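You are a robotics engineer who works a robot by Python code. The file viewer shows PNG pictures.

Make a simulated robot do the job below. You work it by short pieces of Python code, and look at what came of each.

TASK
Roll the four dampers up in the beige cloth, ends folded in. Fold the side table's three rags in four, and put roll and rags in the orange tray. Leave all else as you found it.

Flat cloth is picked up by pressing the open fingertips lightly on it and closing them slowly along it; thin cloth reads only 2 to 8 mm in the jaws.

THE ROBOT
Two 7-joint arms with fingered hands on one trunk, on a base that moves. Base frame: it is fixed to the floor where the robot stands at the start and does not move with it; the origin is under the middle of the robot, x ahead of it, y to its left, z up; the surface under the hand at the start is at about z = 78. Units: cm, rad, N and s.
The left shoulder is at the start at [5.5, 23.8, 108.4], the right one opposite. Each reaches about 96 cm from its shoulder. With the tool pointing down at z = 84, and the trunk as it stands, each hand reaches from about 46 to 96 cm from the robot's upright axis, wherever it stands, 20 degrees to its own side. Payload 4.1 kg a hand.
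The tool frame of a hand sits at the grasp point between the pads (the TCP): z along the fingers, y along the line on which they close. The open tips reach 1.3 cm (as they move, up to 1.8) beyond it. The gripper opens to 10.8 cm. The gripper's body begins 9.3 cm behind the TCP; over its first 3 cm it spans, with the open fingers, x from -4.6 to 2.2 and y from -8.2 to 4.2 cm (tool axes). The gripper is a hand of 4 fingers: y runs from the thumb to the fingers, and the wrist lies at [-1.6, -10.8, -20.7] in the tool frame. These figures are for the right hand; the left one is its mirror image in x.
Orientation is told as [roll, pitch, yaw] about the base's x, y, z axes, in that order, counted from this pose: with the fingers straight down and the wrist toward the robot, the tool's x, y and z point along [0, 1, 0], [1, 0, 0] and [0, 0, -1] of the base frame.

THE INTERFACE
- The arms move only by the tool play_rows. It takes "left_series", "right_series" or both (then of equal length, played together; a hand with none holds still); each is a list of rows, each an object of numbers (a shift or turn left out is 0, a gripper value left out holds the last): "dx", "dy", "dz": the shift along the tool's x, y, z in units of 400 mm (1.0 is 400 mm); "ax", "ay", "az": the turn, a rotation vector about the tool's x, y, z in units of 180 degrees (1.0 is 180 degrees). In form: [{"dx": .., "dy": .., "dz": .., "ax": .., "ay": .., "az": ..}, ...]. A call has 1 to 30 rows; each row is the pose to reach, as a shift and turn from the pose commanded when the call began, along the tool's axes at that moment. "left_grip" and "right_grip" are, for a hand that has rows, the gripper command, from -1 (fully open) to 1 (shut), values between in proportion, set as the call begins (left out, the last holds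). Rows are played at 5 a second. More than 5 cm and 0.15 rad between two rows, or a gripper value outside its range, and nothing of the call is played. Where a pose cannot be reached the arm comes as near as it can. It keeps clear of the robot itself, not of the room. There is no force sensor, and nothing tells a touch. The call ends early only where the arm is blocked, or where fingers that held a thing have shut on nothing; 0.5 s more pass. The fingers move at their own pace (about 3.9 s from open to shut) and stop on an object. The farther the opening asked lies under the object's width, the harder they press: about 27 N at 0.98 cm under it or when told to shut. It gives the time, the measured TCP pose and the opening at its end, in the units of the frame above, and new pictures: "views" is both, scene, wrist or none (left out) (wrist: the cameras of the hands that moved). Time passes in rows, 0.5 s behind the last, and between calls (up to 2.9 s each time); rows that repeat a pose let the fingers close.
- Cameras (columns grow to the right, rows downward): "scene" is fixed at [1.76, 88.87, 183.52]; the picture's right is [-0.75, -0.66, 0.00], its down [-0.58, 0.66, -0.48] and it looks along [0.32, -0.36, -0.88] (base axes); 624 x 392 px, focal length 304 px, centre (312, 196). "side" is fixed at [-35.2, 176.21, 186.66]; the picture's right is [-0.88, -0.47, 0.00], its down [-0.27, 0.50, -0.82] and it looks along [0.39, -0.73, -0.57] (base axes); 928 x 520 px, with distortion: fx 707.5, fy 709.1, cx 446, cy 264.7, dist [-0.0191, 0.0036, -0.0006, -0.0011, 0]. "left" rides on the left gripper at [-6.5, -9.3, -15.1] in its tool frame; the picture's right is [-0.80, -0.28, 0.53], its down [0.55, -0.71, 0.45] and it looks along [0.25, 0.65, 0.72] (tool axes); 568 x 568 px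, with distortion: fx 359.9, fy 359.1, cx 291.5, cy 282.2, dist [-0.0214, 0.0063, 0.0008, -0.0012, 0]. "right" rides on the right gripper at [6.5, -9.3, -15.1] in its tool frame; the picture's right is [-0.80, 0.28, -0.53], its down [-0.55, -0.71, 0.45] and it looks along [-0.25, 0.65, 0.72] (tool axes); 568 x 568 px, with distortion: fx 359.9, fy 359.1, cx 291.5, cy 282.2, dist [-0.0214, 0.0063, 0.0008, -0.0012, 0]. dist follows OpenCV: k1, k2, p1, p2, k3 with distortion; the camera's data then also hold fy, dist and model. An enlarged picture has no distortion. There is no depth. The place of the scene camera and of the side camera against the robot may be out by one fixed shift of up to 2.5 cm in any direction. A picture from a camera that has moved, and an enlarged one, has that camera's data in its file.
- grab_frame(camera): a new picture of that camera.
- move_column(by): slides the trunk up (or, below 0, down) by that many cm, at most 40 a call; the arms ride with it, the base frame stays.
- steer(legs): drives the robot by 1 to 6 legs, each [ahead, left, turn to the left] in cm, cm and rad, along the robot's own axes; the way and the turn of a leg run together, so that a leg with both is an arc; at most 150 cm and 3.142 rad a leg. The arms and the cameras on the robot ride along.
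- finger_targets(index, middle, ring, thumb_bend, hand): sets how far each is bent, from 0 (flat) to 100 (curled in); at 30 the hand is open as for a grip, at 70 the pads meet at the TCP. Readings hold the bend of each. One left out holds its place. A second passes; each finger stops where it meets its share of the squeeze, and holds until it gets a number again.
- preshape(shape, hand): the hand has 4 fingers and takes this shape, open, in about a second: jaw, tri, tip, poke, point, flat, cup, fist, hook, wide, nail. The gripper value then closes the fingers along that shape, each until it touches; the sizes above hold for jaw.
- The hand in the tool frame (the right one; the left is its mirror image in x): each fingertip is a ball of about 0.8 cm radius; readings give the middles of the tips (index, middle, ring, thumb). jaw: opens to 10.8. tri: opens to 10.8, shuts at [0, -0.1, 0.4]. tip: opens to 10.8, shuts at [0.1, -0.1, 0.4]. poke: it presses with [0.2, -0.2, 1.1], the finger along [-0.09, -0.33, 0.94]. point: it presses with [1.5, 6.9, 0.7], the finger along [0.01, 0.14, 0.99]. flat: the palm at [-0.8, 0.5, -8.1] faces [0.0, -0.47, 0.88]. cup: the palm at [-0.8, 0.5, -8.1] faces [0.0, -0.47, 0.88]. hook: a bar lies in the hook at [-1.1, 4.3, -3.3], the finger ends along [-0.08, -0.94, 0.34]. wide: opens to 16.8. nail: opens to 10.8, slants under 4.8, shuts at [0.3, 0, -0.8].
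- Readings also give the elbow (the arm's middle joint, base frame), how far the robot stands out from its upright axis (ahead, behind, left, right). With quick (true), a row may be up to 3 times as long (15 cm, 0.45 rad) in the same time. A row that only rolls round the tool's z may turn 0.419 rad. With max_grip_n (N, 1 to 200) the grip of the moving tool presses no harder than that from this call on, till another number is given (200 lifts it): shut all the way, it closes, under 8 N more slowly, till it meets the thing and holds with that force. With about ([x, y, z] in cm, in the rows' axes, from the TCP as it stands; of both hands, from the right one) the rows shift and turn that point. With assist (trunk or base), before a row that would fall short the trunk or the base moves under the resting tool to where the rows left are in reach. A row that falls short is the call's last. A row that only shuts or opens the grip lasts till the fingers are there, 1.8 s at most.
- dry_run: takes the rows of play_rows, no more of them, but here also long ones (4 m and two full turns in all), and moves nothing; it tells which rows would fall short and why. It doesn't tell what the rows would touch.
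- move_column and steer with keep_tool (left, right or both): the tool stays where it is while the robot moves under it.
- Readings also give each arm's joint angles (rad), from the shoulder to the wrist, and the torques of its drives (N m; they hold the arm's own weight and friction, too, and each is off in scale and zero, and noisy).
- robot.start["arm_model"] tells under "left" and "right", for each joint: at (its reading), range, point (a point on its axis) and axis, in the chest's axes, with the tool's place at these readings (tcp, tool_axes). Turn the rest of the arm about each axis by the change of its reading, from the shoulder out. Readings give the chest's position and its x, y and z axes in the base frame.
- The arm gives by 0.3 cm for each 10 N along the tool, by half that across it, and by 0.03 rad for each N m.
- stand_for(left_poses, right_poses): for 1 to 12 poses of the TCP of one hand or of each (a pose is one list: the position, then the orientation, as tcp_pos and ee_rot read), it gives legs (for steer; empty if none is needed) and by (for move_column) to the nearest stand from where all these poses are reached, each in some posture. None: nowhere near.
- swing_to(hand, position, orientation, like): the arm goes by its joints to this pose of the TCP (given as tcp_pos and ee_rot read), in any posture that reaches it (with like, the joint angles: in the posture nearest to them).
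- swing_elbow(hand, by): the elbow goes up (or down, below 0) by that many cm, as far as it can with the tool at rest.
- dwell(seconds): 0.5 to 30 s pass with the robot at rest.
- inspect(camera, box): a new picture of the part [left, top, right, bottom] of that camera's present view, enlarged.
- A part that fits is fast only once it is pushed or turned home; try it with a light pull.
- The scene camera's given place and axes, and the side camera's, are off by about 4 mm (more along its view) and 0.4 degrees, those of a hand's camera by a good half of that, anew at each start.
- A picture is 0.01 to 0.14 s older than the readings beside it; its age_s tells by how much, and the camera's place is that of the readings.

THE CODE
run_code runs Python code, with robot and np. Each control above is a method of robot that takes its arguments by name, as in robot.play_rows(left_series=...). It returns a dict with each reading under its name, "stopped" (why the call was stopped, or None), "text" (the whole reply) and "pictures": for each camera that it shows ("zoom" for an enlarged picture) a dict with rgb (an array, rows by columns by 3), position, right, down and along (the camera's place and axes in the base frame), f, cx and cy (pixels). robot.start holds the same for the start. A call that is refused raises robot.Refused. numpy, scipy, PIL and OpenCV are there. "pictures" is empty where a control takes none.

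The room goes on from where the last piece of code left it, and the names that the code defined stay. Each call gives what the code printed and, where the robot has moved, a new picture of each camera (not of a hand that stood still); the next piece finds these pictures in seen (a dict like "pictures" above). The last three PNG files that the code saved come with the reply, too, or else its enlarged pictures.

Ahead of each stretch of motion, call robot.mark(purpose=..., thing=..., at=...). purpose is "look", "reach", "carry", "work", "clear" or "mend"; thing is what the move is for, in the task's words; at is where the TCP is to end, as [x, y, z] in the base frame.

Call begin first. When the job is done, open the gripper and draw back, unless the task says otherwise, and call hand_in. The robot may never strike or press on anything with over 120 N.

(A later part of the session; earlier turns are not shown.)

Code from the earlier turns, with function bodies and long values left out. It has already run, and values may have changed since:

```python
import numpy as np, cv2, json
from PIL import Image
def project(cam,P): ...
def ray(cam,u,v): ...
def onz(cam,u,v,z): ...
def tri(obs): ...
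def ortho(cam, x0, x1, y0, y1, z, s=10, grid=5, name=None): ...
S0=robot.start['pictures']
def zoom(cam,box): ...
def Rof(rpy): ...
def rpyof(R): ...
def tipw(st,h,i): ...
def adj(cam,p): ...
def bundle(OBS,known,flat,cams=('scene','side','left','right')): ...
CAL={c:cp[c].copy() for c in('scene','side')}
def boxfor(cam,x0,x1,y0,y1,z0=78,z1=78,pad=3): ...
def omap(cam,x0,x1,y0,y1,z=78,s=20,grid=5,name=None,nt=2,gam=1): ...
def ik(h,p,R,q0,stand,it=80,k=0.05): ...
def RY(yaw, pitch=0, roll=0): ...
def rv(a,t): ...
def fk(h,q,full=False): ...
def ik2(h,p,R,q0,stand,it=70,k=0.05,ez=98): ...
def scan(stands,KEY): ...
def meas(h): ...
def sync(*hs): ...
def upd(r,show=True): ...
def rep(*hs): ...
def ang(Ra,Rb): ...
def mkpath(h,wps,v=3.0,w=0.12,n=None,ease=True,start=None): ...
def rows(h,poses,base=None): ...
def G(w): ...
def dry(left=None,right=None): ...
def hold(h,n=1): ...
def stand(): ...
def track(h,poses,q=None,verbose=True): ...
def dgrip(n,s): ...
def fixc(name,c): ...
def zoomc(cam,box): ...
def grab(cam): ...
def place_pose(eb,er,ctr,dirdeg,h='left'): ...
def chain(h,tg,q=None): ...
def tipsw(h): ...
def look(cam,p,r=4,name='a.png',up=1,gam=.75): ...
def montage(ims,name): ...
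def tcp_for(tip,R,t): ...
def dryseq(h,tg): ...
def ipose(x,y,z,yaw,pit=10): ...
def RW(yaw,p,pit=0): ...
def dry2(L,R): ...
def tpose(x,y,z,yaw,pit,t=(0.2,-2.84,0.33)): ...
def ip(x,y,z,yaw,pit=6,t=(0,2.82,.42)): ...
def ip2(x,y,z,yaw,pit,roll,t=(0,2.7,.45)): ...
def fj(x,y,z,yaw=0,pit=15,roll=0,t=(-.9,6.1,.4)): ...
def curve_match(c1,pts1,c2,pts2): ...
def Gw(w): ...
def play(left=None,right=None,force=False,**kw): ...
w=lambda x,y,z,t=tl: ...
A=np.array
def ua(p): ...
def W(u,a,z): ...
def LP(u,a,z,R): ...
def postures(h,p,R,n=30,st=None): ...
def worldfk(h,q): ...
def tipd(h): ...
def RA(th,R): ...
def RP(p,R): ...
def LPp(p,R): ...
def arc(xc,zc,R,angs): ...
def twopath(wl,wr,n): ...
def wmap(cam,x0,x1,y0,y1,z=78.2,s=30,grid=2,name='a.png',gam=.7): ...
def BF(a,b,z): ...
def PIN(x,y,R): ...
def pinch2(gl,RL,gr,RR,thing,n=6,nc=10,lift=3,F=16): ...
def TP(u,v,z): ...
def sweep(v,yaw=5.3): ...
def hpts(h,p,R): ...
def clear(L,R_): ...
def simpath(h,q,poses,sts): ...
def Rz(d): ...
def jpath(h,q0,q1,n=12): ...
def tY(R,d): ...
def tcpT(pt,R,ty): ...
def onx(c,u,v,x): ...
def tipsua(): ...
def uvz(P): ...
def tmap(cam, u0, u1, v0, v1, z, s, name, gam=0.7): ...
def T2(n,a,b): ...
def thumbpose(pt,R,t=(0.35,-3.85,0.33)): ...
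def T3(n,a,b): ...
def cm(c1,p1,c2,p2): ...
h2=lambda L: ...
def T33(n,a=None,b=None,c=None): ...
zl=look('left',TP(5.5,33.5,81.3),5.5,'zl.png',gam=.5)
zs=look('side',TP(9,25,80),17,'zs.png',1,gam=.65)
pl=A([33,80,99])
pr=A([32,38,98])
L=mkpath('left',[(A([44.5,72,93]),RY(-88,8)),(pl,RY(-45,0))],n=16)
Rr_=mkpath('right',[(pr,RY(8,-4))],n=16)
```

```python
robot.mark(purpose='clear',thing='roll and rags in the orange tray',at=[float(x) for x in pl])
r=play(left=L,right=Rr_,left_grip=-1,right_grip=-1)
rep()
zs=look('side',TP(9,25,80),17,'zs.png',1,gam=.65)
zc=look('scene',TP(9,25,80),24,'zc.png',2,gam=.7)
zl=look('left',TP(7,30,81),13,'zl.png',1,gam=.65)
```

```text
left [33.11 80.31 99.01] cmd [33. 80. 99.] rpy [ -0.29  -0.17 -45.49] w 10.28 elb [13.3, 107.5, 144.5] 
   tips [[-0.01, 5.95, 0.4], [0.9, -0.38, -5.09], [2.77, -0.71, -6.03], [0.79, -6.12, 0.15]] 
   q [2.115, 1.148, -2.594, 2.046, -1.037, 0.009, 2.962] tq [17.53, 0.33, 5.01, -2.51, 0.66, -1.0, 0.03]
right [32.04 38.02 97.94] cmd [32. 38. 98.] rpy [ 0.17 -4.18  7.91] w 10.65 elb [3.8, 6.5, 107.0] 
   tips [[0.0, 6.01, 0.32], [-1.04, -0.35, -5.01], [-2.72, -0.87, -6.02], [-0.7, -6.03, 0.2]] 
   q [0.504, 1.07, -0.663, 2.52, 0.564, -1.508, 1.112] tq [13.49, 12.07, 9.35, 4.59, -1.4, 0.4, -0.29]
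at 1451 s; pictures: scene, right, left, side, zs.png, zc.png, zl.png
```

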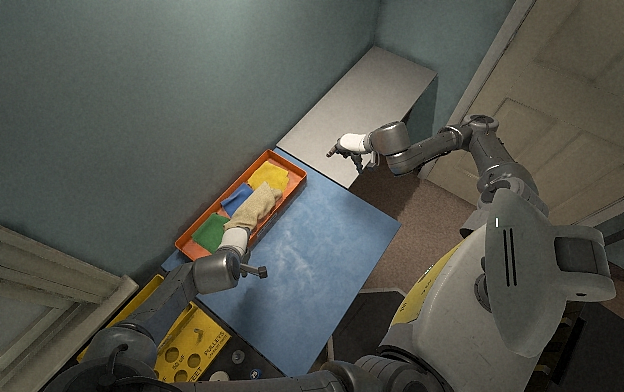

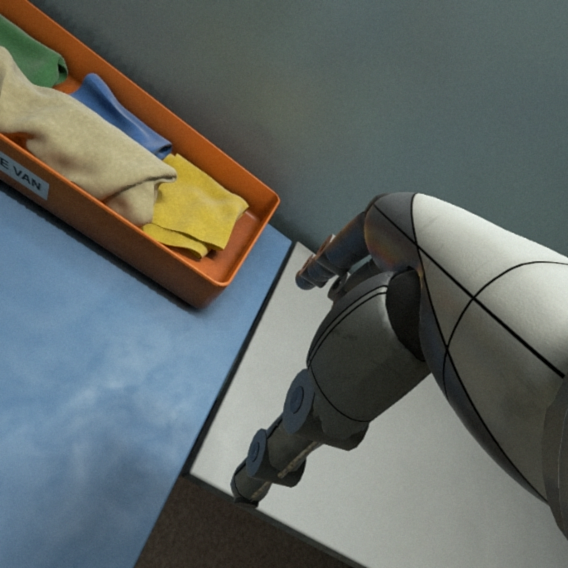

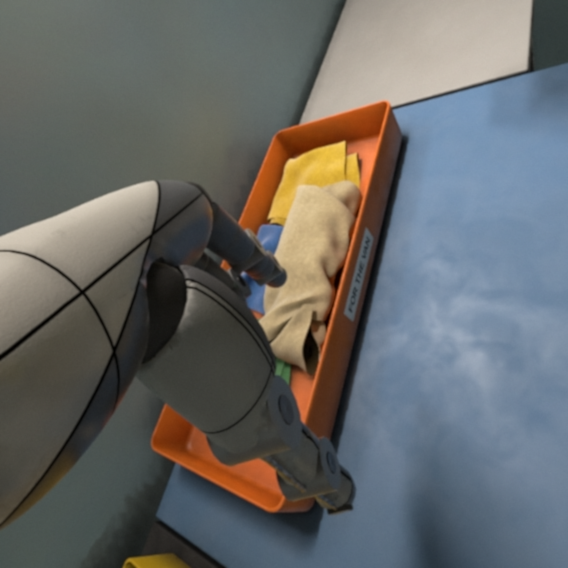

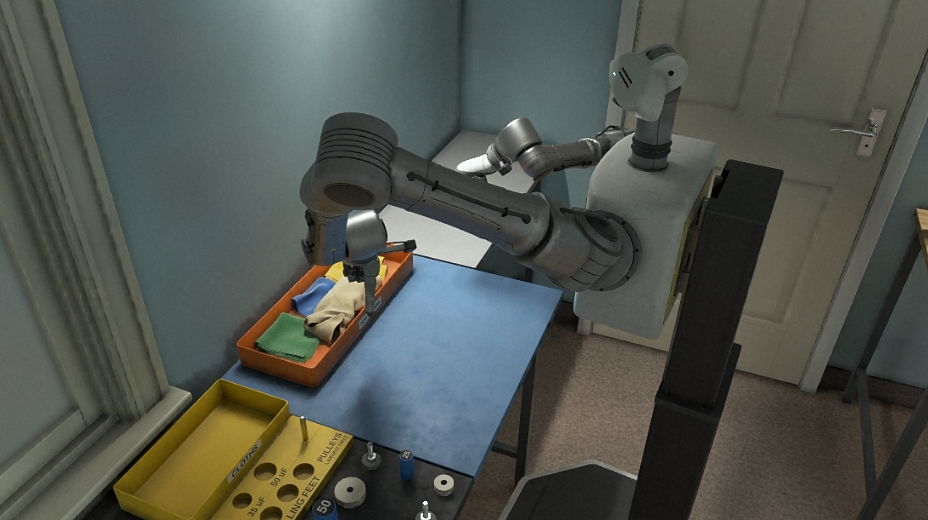

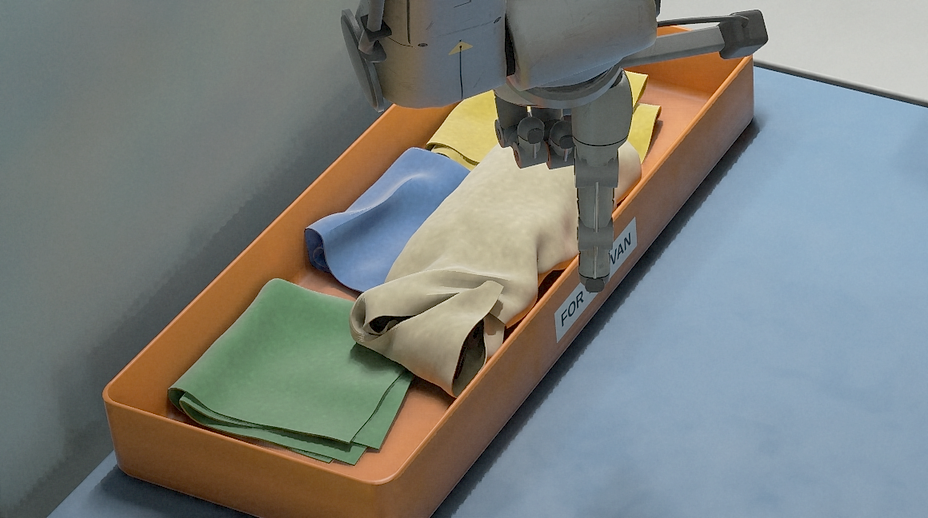

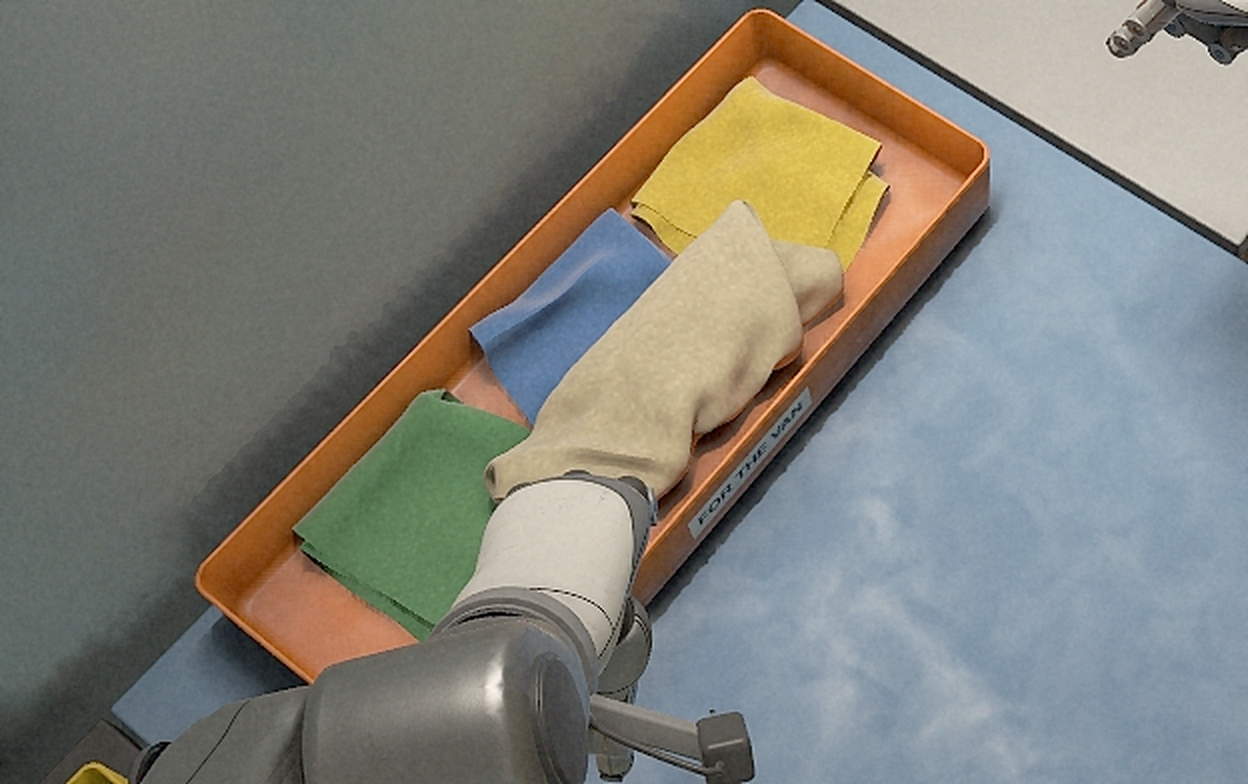

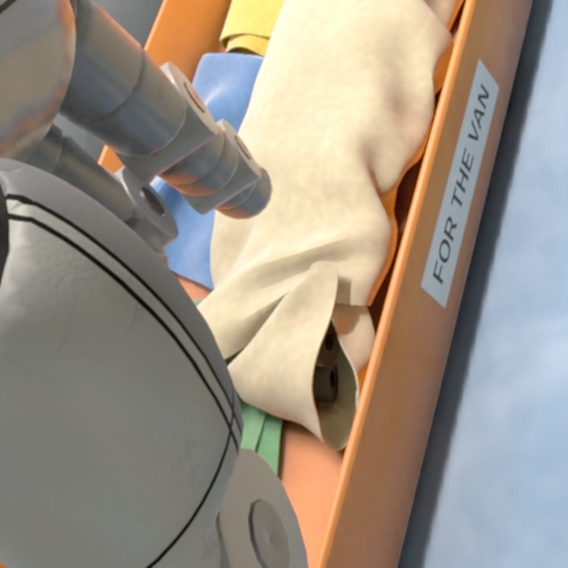

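```python
s0=robot.start['pictures']
a=s0['side']['rgb'];b=robot.grab_frame(camera='side')['pictures']['side']['rgb']
Image.fromarray(np.vstack([a,b]).astype('u1')).save('cmp_side.png')
a=s0['scene']['rgb'];b=robot.grab_frame(camera='scene')['pictures']['scene']['rgb']
im=Image.fromarray(np.vstack([a,b]).astype('u1'));im.resize((im.width*3//2,im.height*3//2),Image.LANCZOS).save('cmp_scene.png')
zl=look('left',TP(4,34,81),5,'zl.png',1,gam=.6)
```

```text
at 1451 s; pictures: cmp_side.png, cmp_scene.png, zl.png
```

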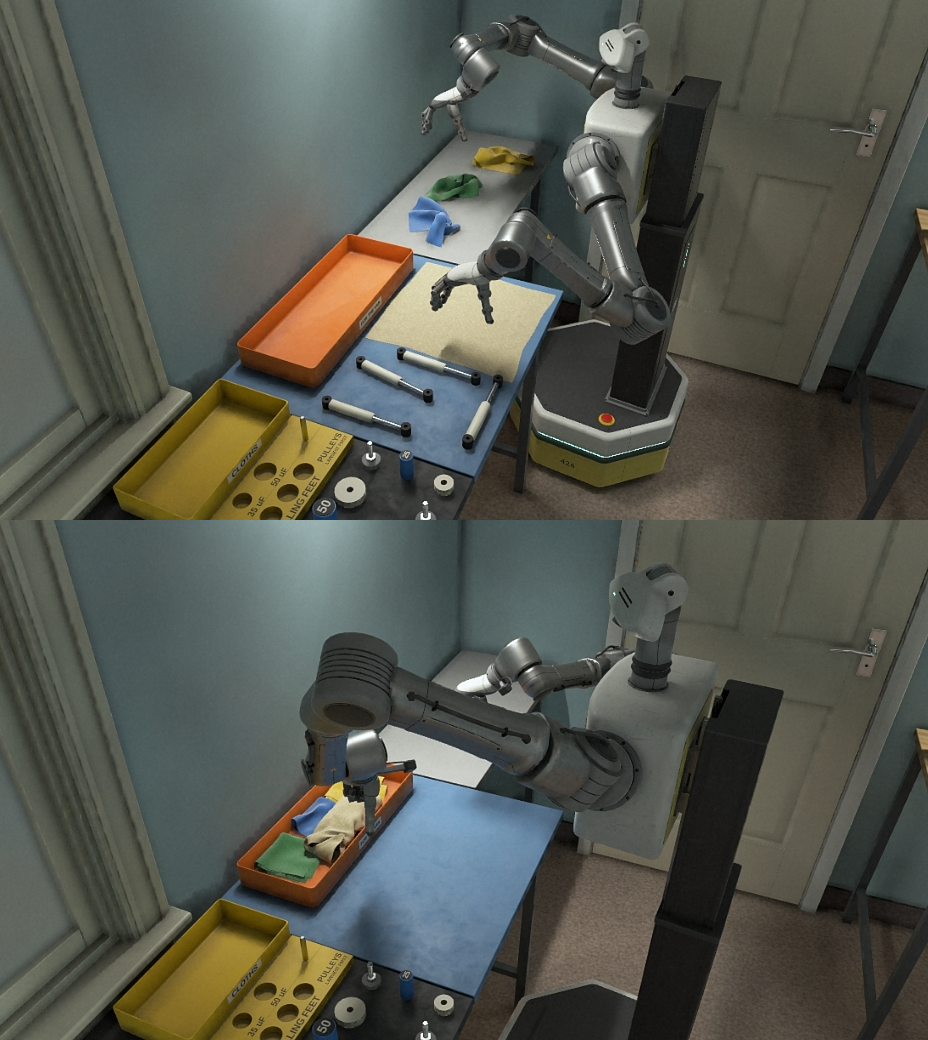

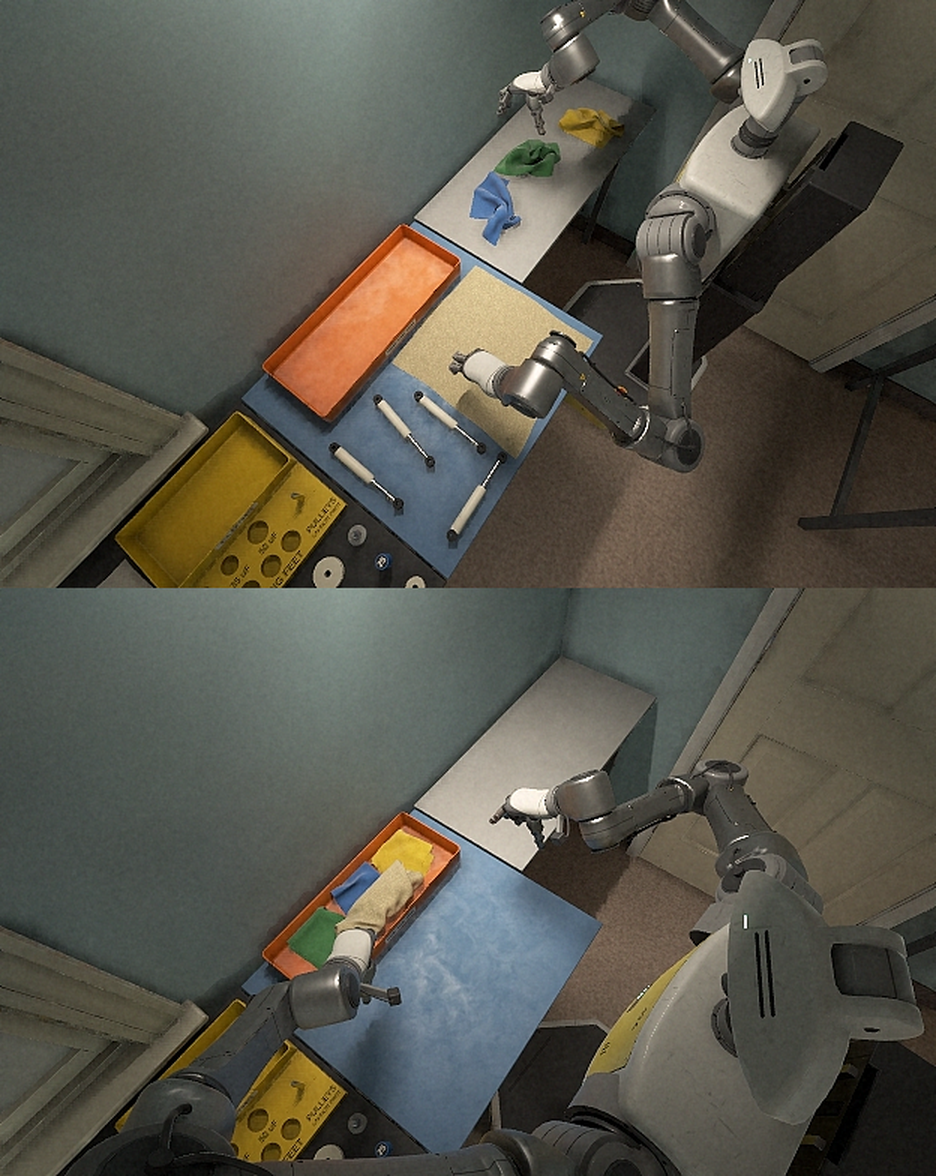

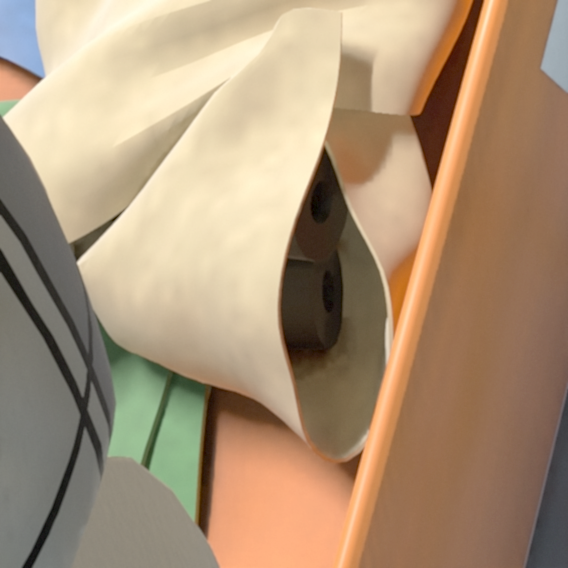

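```python
zs=look('side',TP(5.5,33.5,81.3),4.5,'zs.png',1,gam=.45)
T33('tip',(341,12),None,(600,156))
T33('ear',(340,461),None,(497,396))
T33('top of slit',(325,146),None,(556,224))
print('flap near edge')
cm(zs,[(585,188),(567,213),(545,235),(525,258),(510,288),(501,320),(493,355),(489,378)],zl,[(341,12),(339,60),(333,110),(324,148),(305,195),(290,240),(281,290),(282,330),(292,380),(303,430),(320,452),(340,461)])
print('inner edge')
cm(zs,[(557,245),(559,270),(563,295),(560,320)],zl,[(325,146),(340,185),(360,225),(378,265),(388,305),(388,345),(378,400),(360,450)])
print(zl['position'],uvz(zl['position']))
```

```text
tip [ 3.4 29.4 82.8] [0.09 0.09]
ear [ 3.  36.6 79.5] [0.04 0.04]
top of slit [ 3.7 31.6 81.7] [0.12 0.12]
flap near edge
    [ 4.  29.4 81.5] [0. 0.]
    [ 4.7 29.4 80.3] [0. 0.]
    [ 6.3 28.4 78.2] [0.01 0.01]
    [ 7.5 27.8 76.5] [0. 0.]
    [ 6.6 30.  77.3] [0. 0.]
    [ 3.5 35.2 81.1] [0. 0.]
    [ 3.4 36.  80.5] [0.01 0.01]
    [ 3.3 36.4 79.9] [0.01 0.01]
inner edge
    [ 3.7 31.7 81.1] [0. 0.]
    [ 3.3 32.3 80.8] [0. 0.]
    [ 2.8 32.9 80.5] [0. 0.]
    [ 2.7 33.5 80. ] [0. 0.]
[ 22.22  82.48 113.92] [-19.   41.8 113.9]
at 1451 s; pictures: zs.png
```

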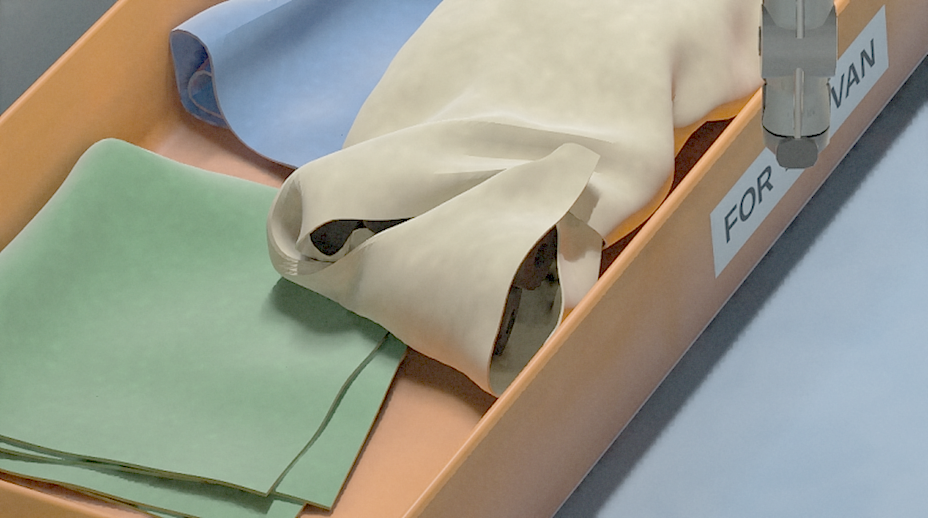

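```python
c0=adj(S0['side'],CAL['side']) if 'rgb' in S0['side'] else None
c0=dict(c0);c0['rgb']=robot.start['pictures']['side']['rgb']
im=Image.fromarray(c0['rgb'].astype('u1')).crop((300,330,530,460)).resize((230*5,130*5),Image.LANCZOS);im.save('d0.png')
zr=look('right',TP(6,12,81),6,'zr.png',1,gam=.7)
zc=look('scene',TP(6,13,81),8,'zc.png',2,gam=.7)
```

```text
at 1451 s; pictures: d0.png, zr.png, zc.png
```

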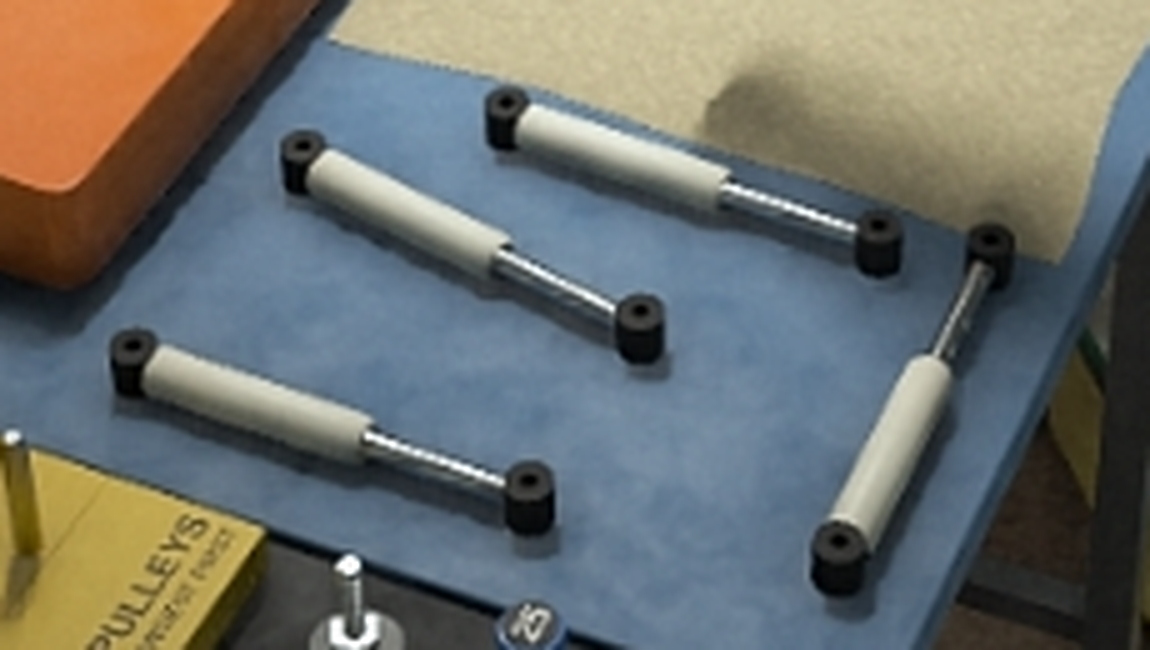

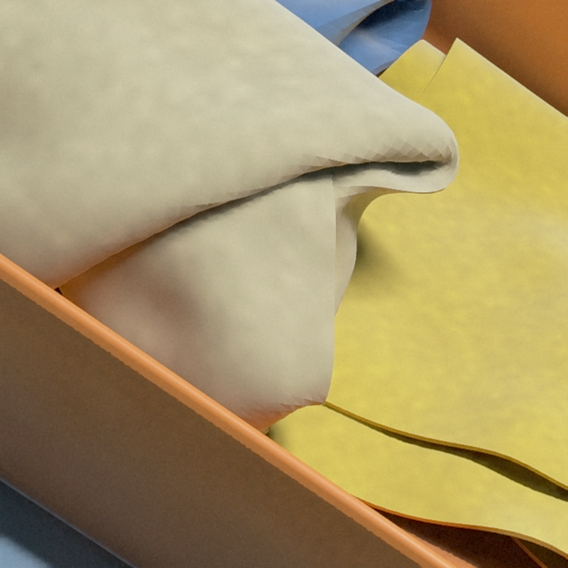

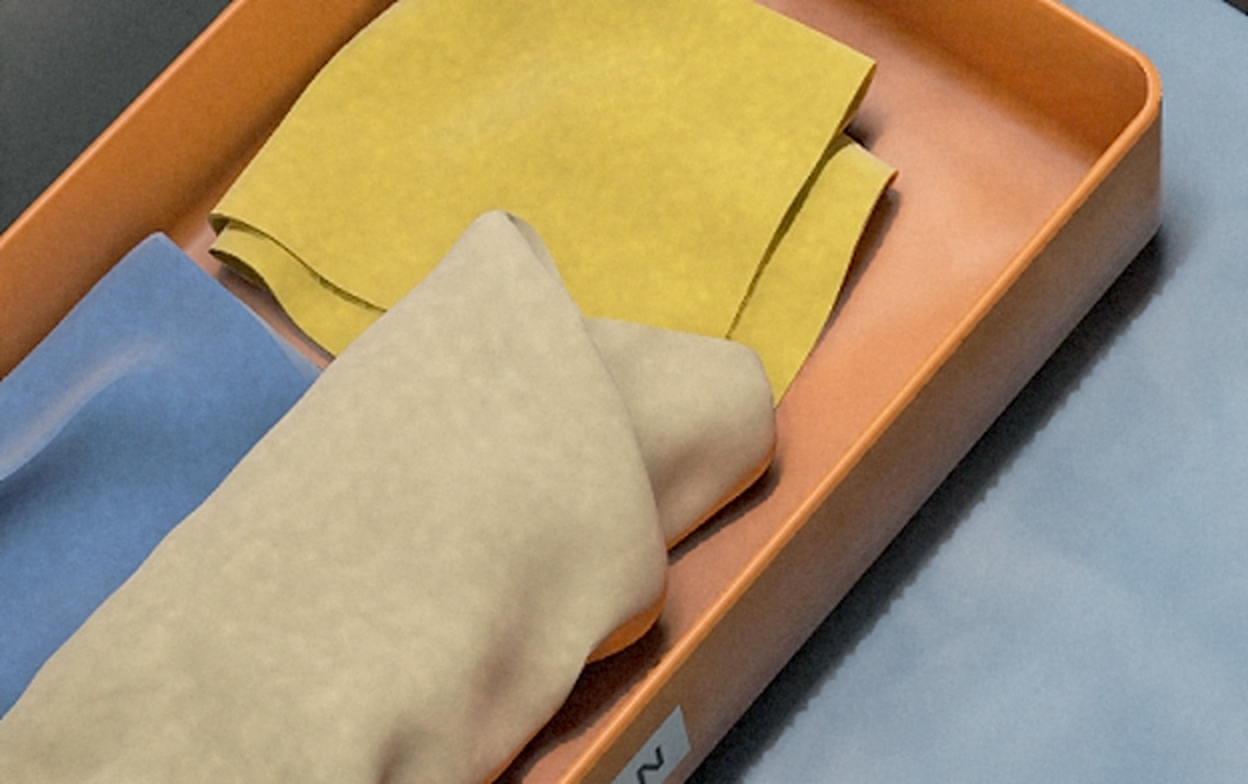

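```python
def pz(x,y): return onz(c0,300+x/5,330+y/5,80.3)
for a,b in [((506,103),(878,226)),((303,145),(640,311)),((133,348),(529,480)),((990,240),(838,542))]:
    print(np.linalg.norm(pz(*a)-pz(*b)))
print('eye dia',np.linalg.norm(pz(505,475)-pz(554,488)))
t=tri([(zr,325,402),(zc,757/2,352/2)]);print(uvz(t[0]),t[1])
t=tri([(zr,455,150),(zc,497/2,212/2)]);print(uvz(t[0]),t[1])
t=tri([(zr,335,180),(zc,585/2,318/2)]);print(uvz(t[0]),t[1])
t=tri([(zr,58,288),(zc,666/2,565/2)]);print(uvz(t[0]),t[1])
```

```text
18.117607516781298
18.14036667859346
18.075938838667636
18.12713213721878
eye dia 2.075450259527179
[ 4.7  9.9 80.3] [0.11 0.11]
[11.2 11.4 82.6] [0.05 0.05]
[ 7.6 12.5 83. ] [0.03 0.03]
[ 3.2 15.4 79.9] [0.12 0.12]
at 1451 s; pictures: none, as the robot has not moved
```

```python
Rq=RY(-84.7,-28);tq=(0.45,-4.35,0.3)
a1=thumbpose(TP(4.6,39.5,87.0),Rq,tq);a2=thumbpose(TP(4.8,38.2,80.0),Rq,tq)
a3=thumbpose(TP(4.9,33.8,79.8),Rq,tq)
L=mkpath('left',[a1,a2],n=20)
print(dry2(L,hold('right',20)))
print(dry2(L+mkpath('left',[a3],n=8,start=a2),hold('right',28)))
for p,R in L[::3]+[L[-1]]:
    print(uvz(p),'thumb',uvz(p+R@A(tq)),'index',uvz(p+R@A([0,4.3,.35])),'wrist',np.round(p+R@A([1.6,-10.8,-20.7]),1),'cam',np.round(p+R@A([-6.5,-9.3,-15.1]),1))
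```

```text
every row is in reach
every row is in reach
[-8.2 38.3 99. ] thumb [-10.6  42.   98.7] index [-5.5 35.  98.7] wrist [ 26.8  88.9 119.6] cam [ 22.1  82.2 114. ]
[-4.5 37.9 98.3] thumb [-6.4 41.8 97.6] index [-2.2 34.2 98.3] wrist [ 31.   91.3 117.8] cam [ 25.7  84.7 112.6]
[-0.6 37.3 96.4] thumb [-1.8 41.3 95.2] index [ 1.1 33.4 97. ] wrist [ 36.1  94.  114.3] cam [ 30.   87.7 109.5]
[ 2.3 36.6 93.8] thumb [ 1.8 40.7 92.1] index [ 3.3 32.6 94.8] wrist [ 40.7  96.  109.8] cam [ 33.8  90.4 105.3]
[ 3.9 36.  90.6] thumb [ 4.1 39.8 88.5] index [ 4.2 32.  92.2] wrist [ 44.4  97.5 104.7] cam [ 36.9  92.5 100.4]
[ 4.3 35.3 86.8] thumb [ 4.8 39.  84.5] index [ 4.3 31.4 88.5] wrist [ 45.8  97.5 100. ] cam [38.1 92.8 95.8]
[ 4.4 34.6 82.6] thumb [ 4.8 38.3 80.3] index [ 4.4 30.6 84.3] wrist [46.  96.7 95.8] cam [38.3 92.  91.6]
[ 4.4 34.5 82.3] thumb [ 4.8 38.2 80. ] index [ 4.4 30.5 84. ] wrist [46.  96.7 95.5] cam [38.3 92.  91.3]
at 1451 s; pictures: scene, side
```

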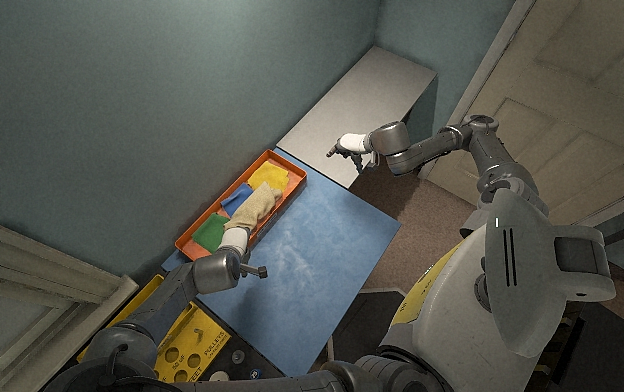

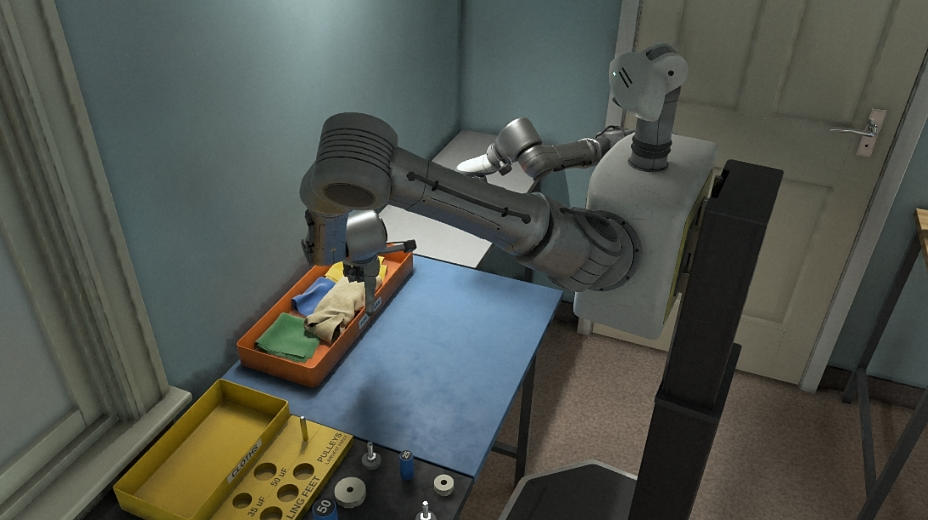

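```python
tq=(0.55,-4.85,0.27)
a1=thumbpose(TP(4.6,39.5,87.0),Rq,tq);a2=thumbpose(TP(4.8,37.8,80.0),Rq,tq)
robot.mark(purpose='mend',thing='two dampers showing at the left end of the roll',at=[float(x) for x in a2[0]])
r=play(left=mkpath('left',[a1,a2],n=20),lw=8)
rep('left');print([uvz(t) for t in tipsw('left')])
zl=look('left',TP(5.0,34.5,81),6,'zl.png',gam=.6)
zc=look('scene',TP(6,23,81),16,'zc.png',2,gam=.7)
zr=look('right',TP(6,12,81),6,'zr.png',1,gam=.7)
```

```text
left [46.15 76.67 82.44] cmd [46.12 76.49 82.52] rpy [  0.   -28.3  -84.51] w 7.97 elb [16.0, 107.5, 107.2] 
   tips [[0.01, 4.87, 0.39], [0.9, -0.38, -5.09], [2.64, -0.76, -5.92], [0.44, -4.65, 0.35]] 
   q [0.871, 0.826, -1.309, 1.066, -0.36, 0.92, 1.222] tq [21.7, 9.32, 6.4, 2.6, 1.06, 0.38, 0.05]
[array([ 4.3, 29.3, 84.4]), array([ 4.7, 37.7, 79.9])]
at 1455 s; pictures: scene, left, side, zl.png, zc.png, zr.png
```

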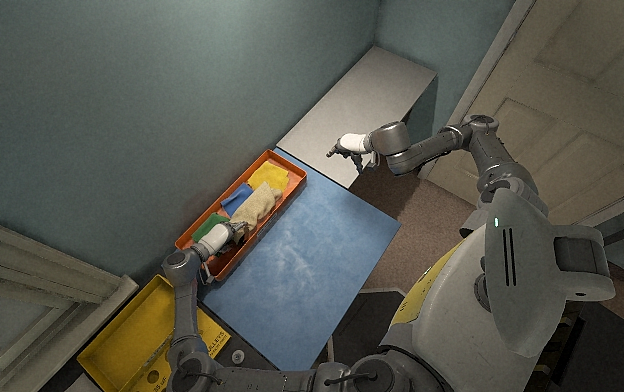

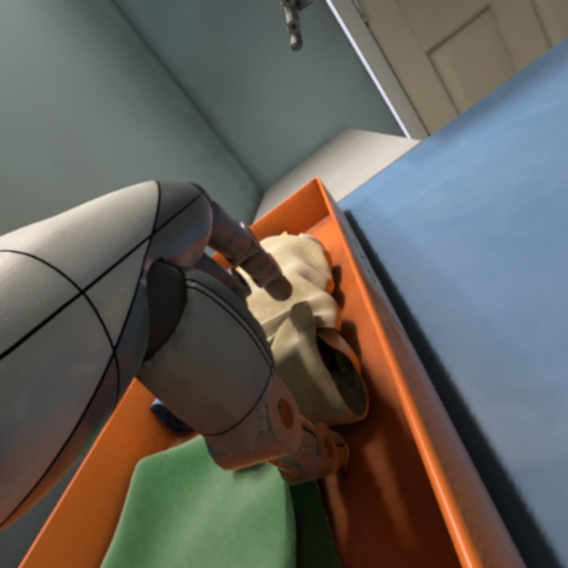

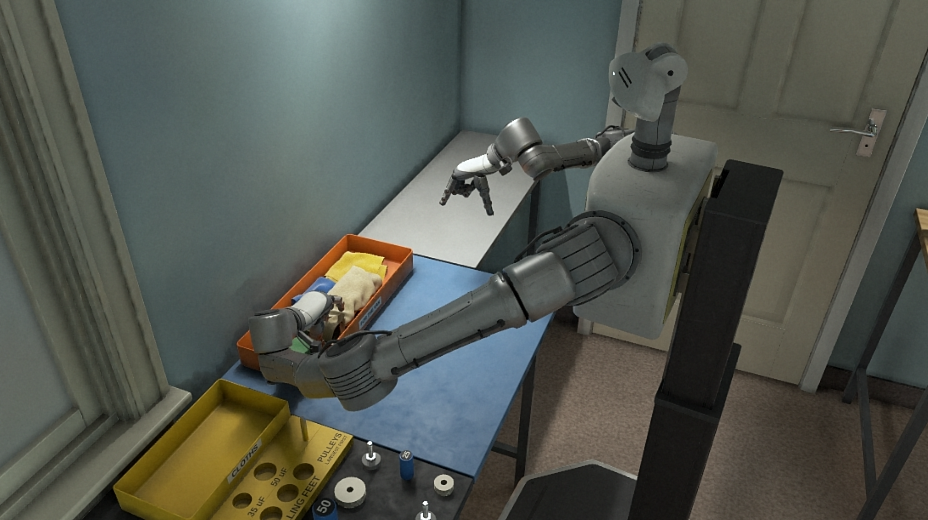

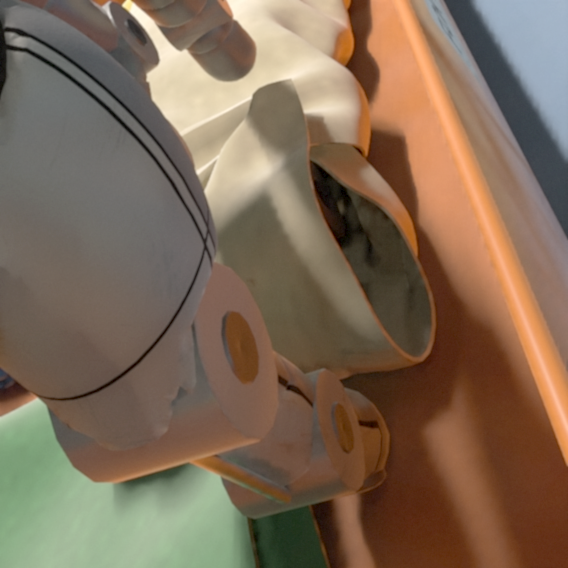

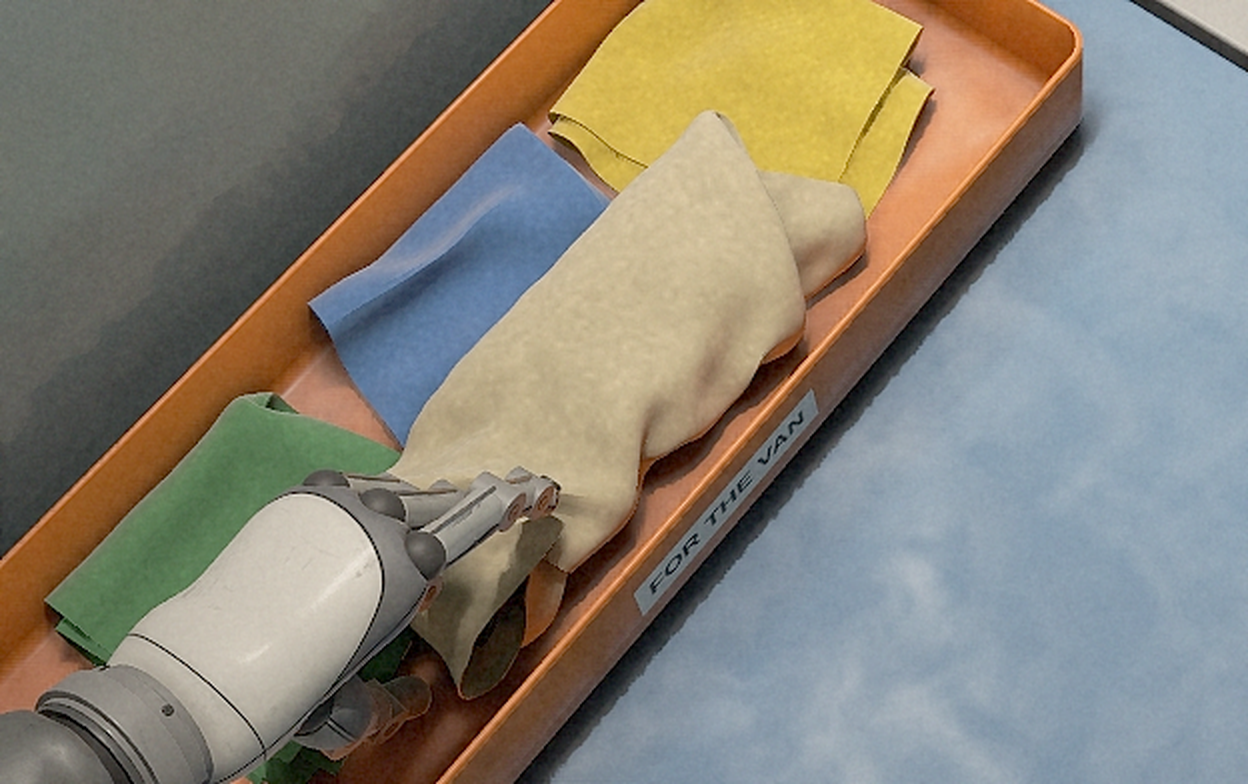

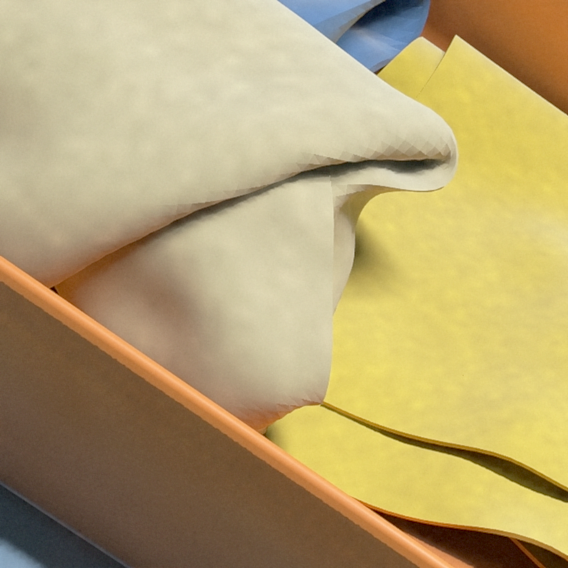

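```python
tq=(0.44,-4.65,0.35)
a3=thumbpose(TP(4.9,34.2,79.8),Rq,tq)
robot.mark(purpose='mend',thing='left end of the roll pushed in',at=[float(x) for x in a3[0]])
r=play(left=mkpath('left',[a3],n=9))
rep('left');print([uvz(t) for t in tipsw('left')])
zl=look('left',TP(5.0,33.5,81),6,'zl.png',gam=.6)
zc=look('scene',TP(6,23,81),16,'zc.png',2,gam=.7)
zr=look('right',TP(6,12,81),6,'zr.png',1,gam=.7)
```

```text
left [46.68 73.38 82.24] cmd [46.65 73.14 82.29] rpy [  0.  -28.3 -84.4] w 7.8 elb [17.1, 105.7, 106.7] 
   tips [[0.01, 4.87, 0.39], [0.9, -0.38, -5.09], [2.64, -0.76, -5.92], [0.52, -4.8, 0.2]] 
   q [0.892, 0.775, -1.319, 1.059, -0.37, 0.876, 1.246] tq [22.22, 8.83, 6.49, 2.24, 1.22, 0.39, -0.08]
[array([ 4.5, 26. , 84.2]), array([ 5. , 34.6, 79.8])]
at 1458 s; pictures: scene, left, side, zl.png, zc.png, zr.png
```

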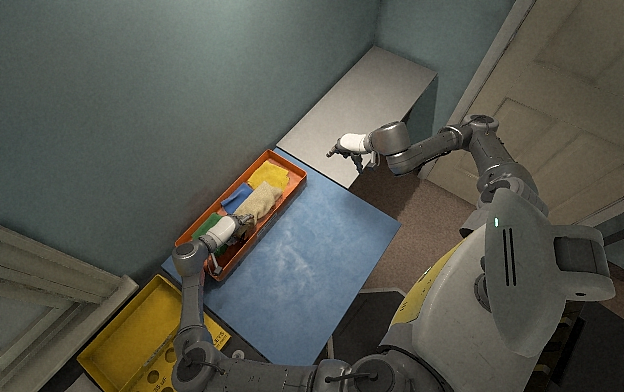

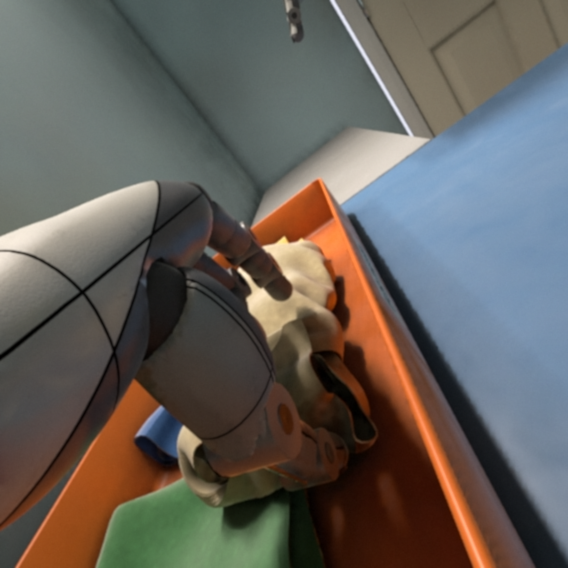

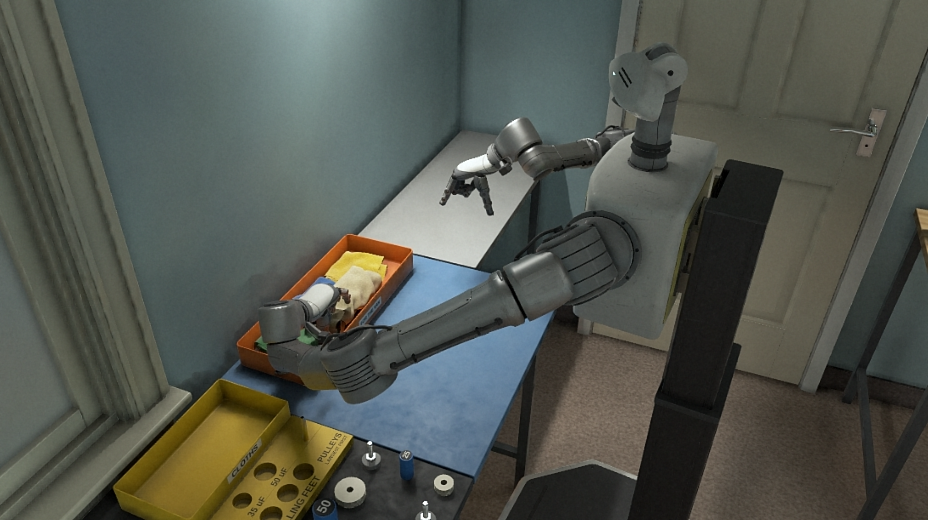

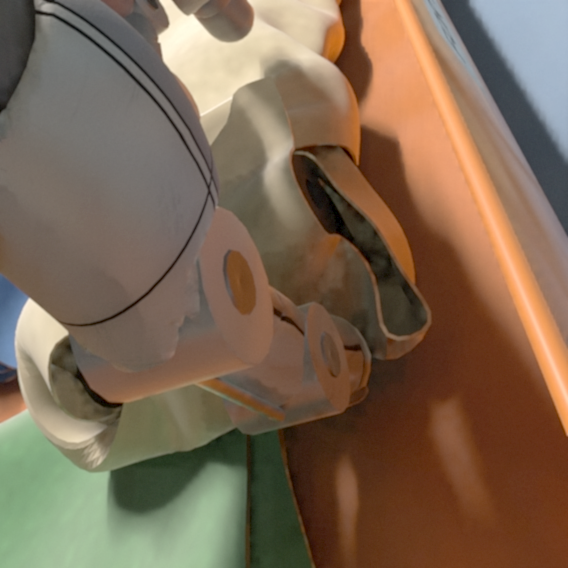

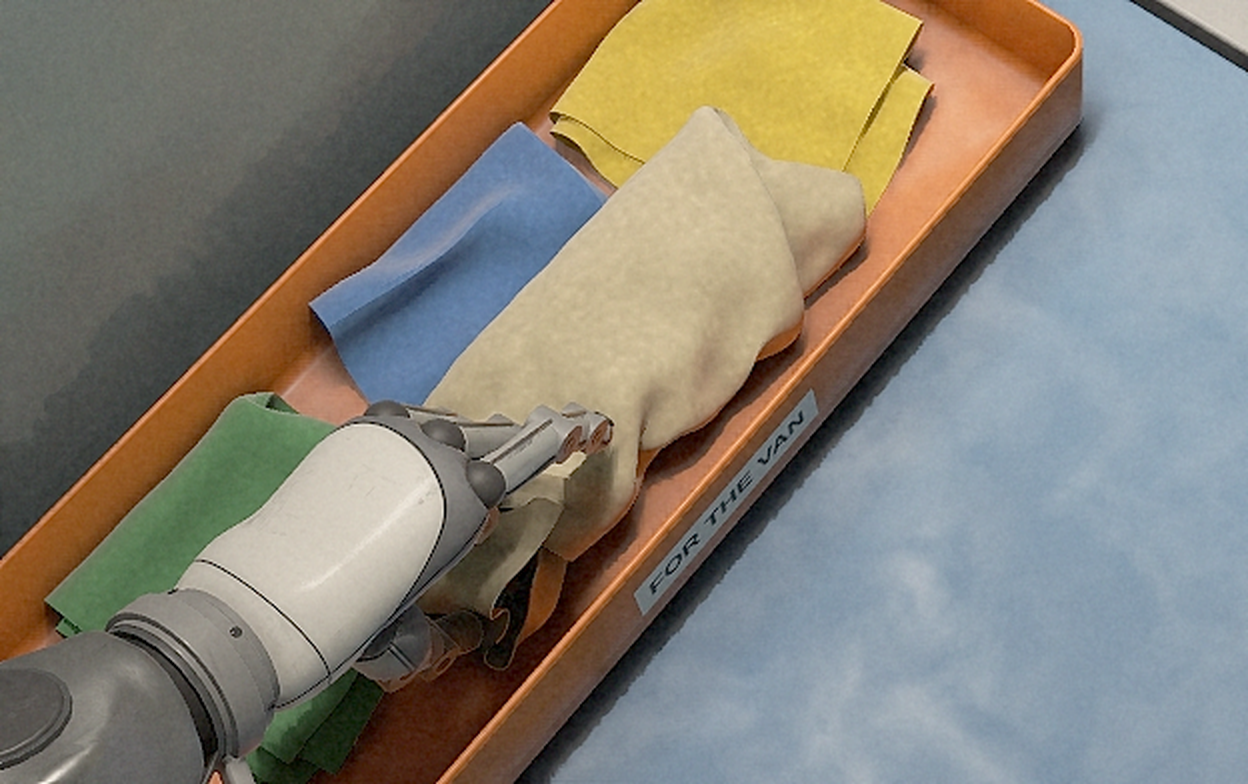

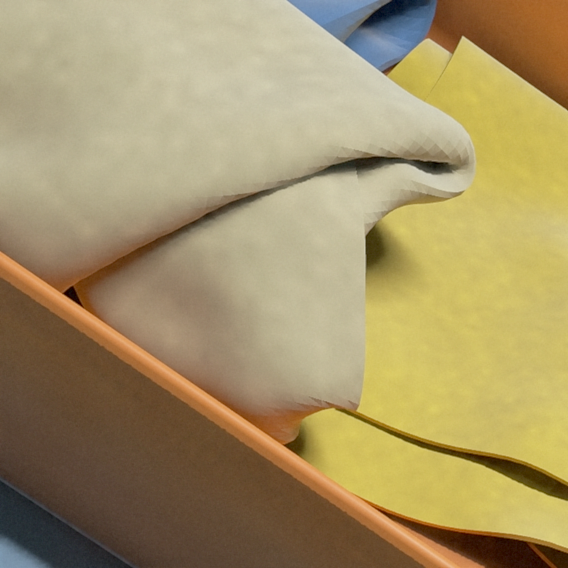

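```python
a4=thumbpose(TP(4.8,36.8,80.6),Rq,tq);a5=thumbpose(TP(4.0,39.0,85.5),Rq,tq)
robot.mark(purpose='clear',thing='left end of the roll',at=[float(x) for x in a5[0]])
r=play(left=mkpath('left',[a4,a5],n=9))
rep('left');print([uvz(t) for t in tipsw('left')])
zl=look('left',TP(5.5,33.5,81),6,'zl.png',gam=.6)
zc=look('scene',TP(5.5,33,81),8,'zc.png',2,gam=.6)
zs=look('side',TP(5.5,33.5,81.3),7,'zs.png',1,gam=.55)
```

```text
left [45.3  77.99 87.96] cmd [45.31 77.84 87.99] rpy [  0.   -28.19 -84.91] w 8.05 elb [15.3, 110.4, 110.6] 
   tips [[0.01, 4.87, 0.39], [0.9, -0.38, -5.09], [2.64, -0.76, -5.92], [0.49, -4.78, 0.35]] 
   q [0.908, 0.939, -1.292, 1.213, -0.38, 0.904, 1.311] tq [22.04, 9.44, 7.04, 1.1, 1.29, 0.3, 0.07]
[array([ 3.6, 30.7, 89.9]), array([ 4.1, 39.3, 85.4])]
at 1460 s; pictures: scene, left, side, zl.png, zc.png, zs.png
```

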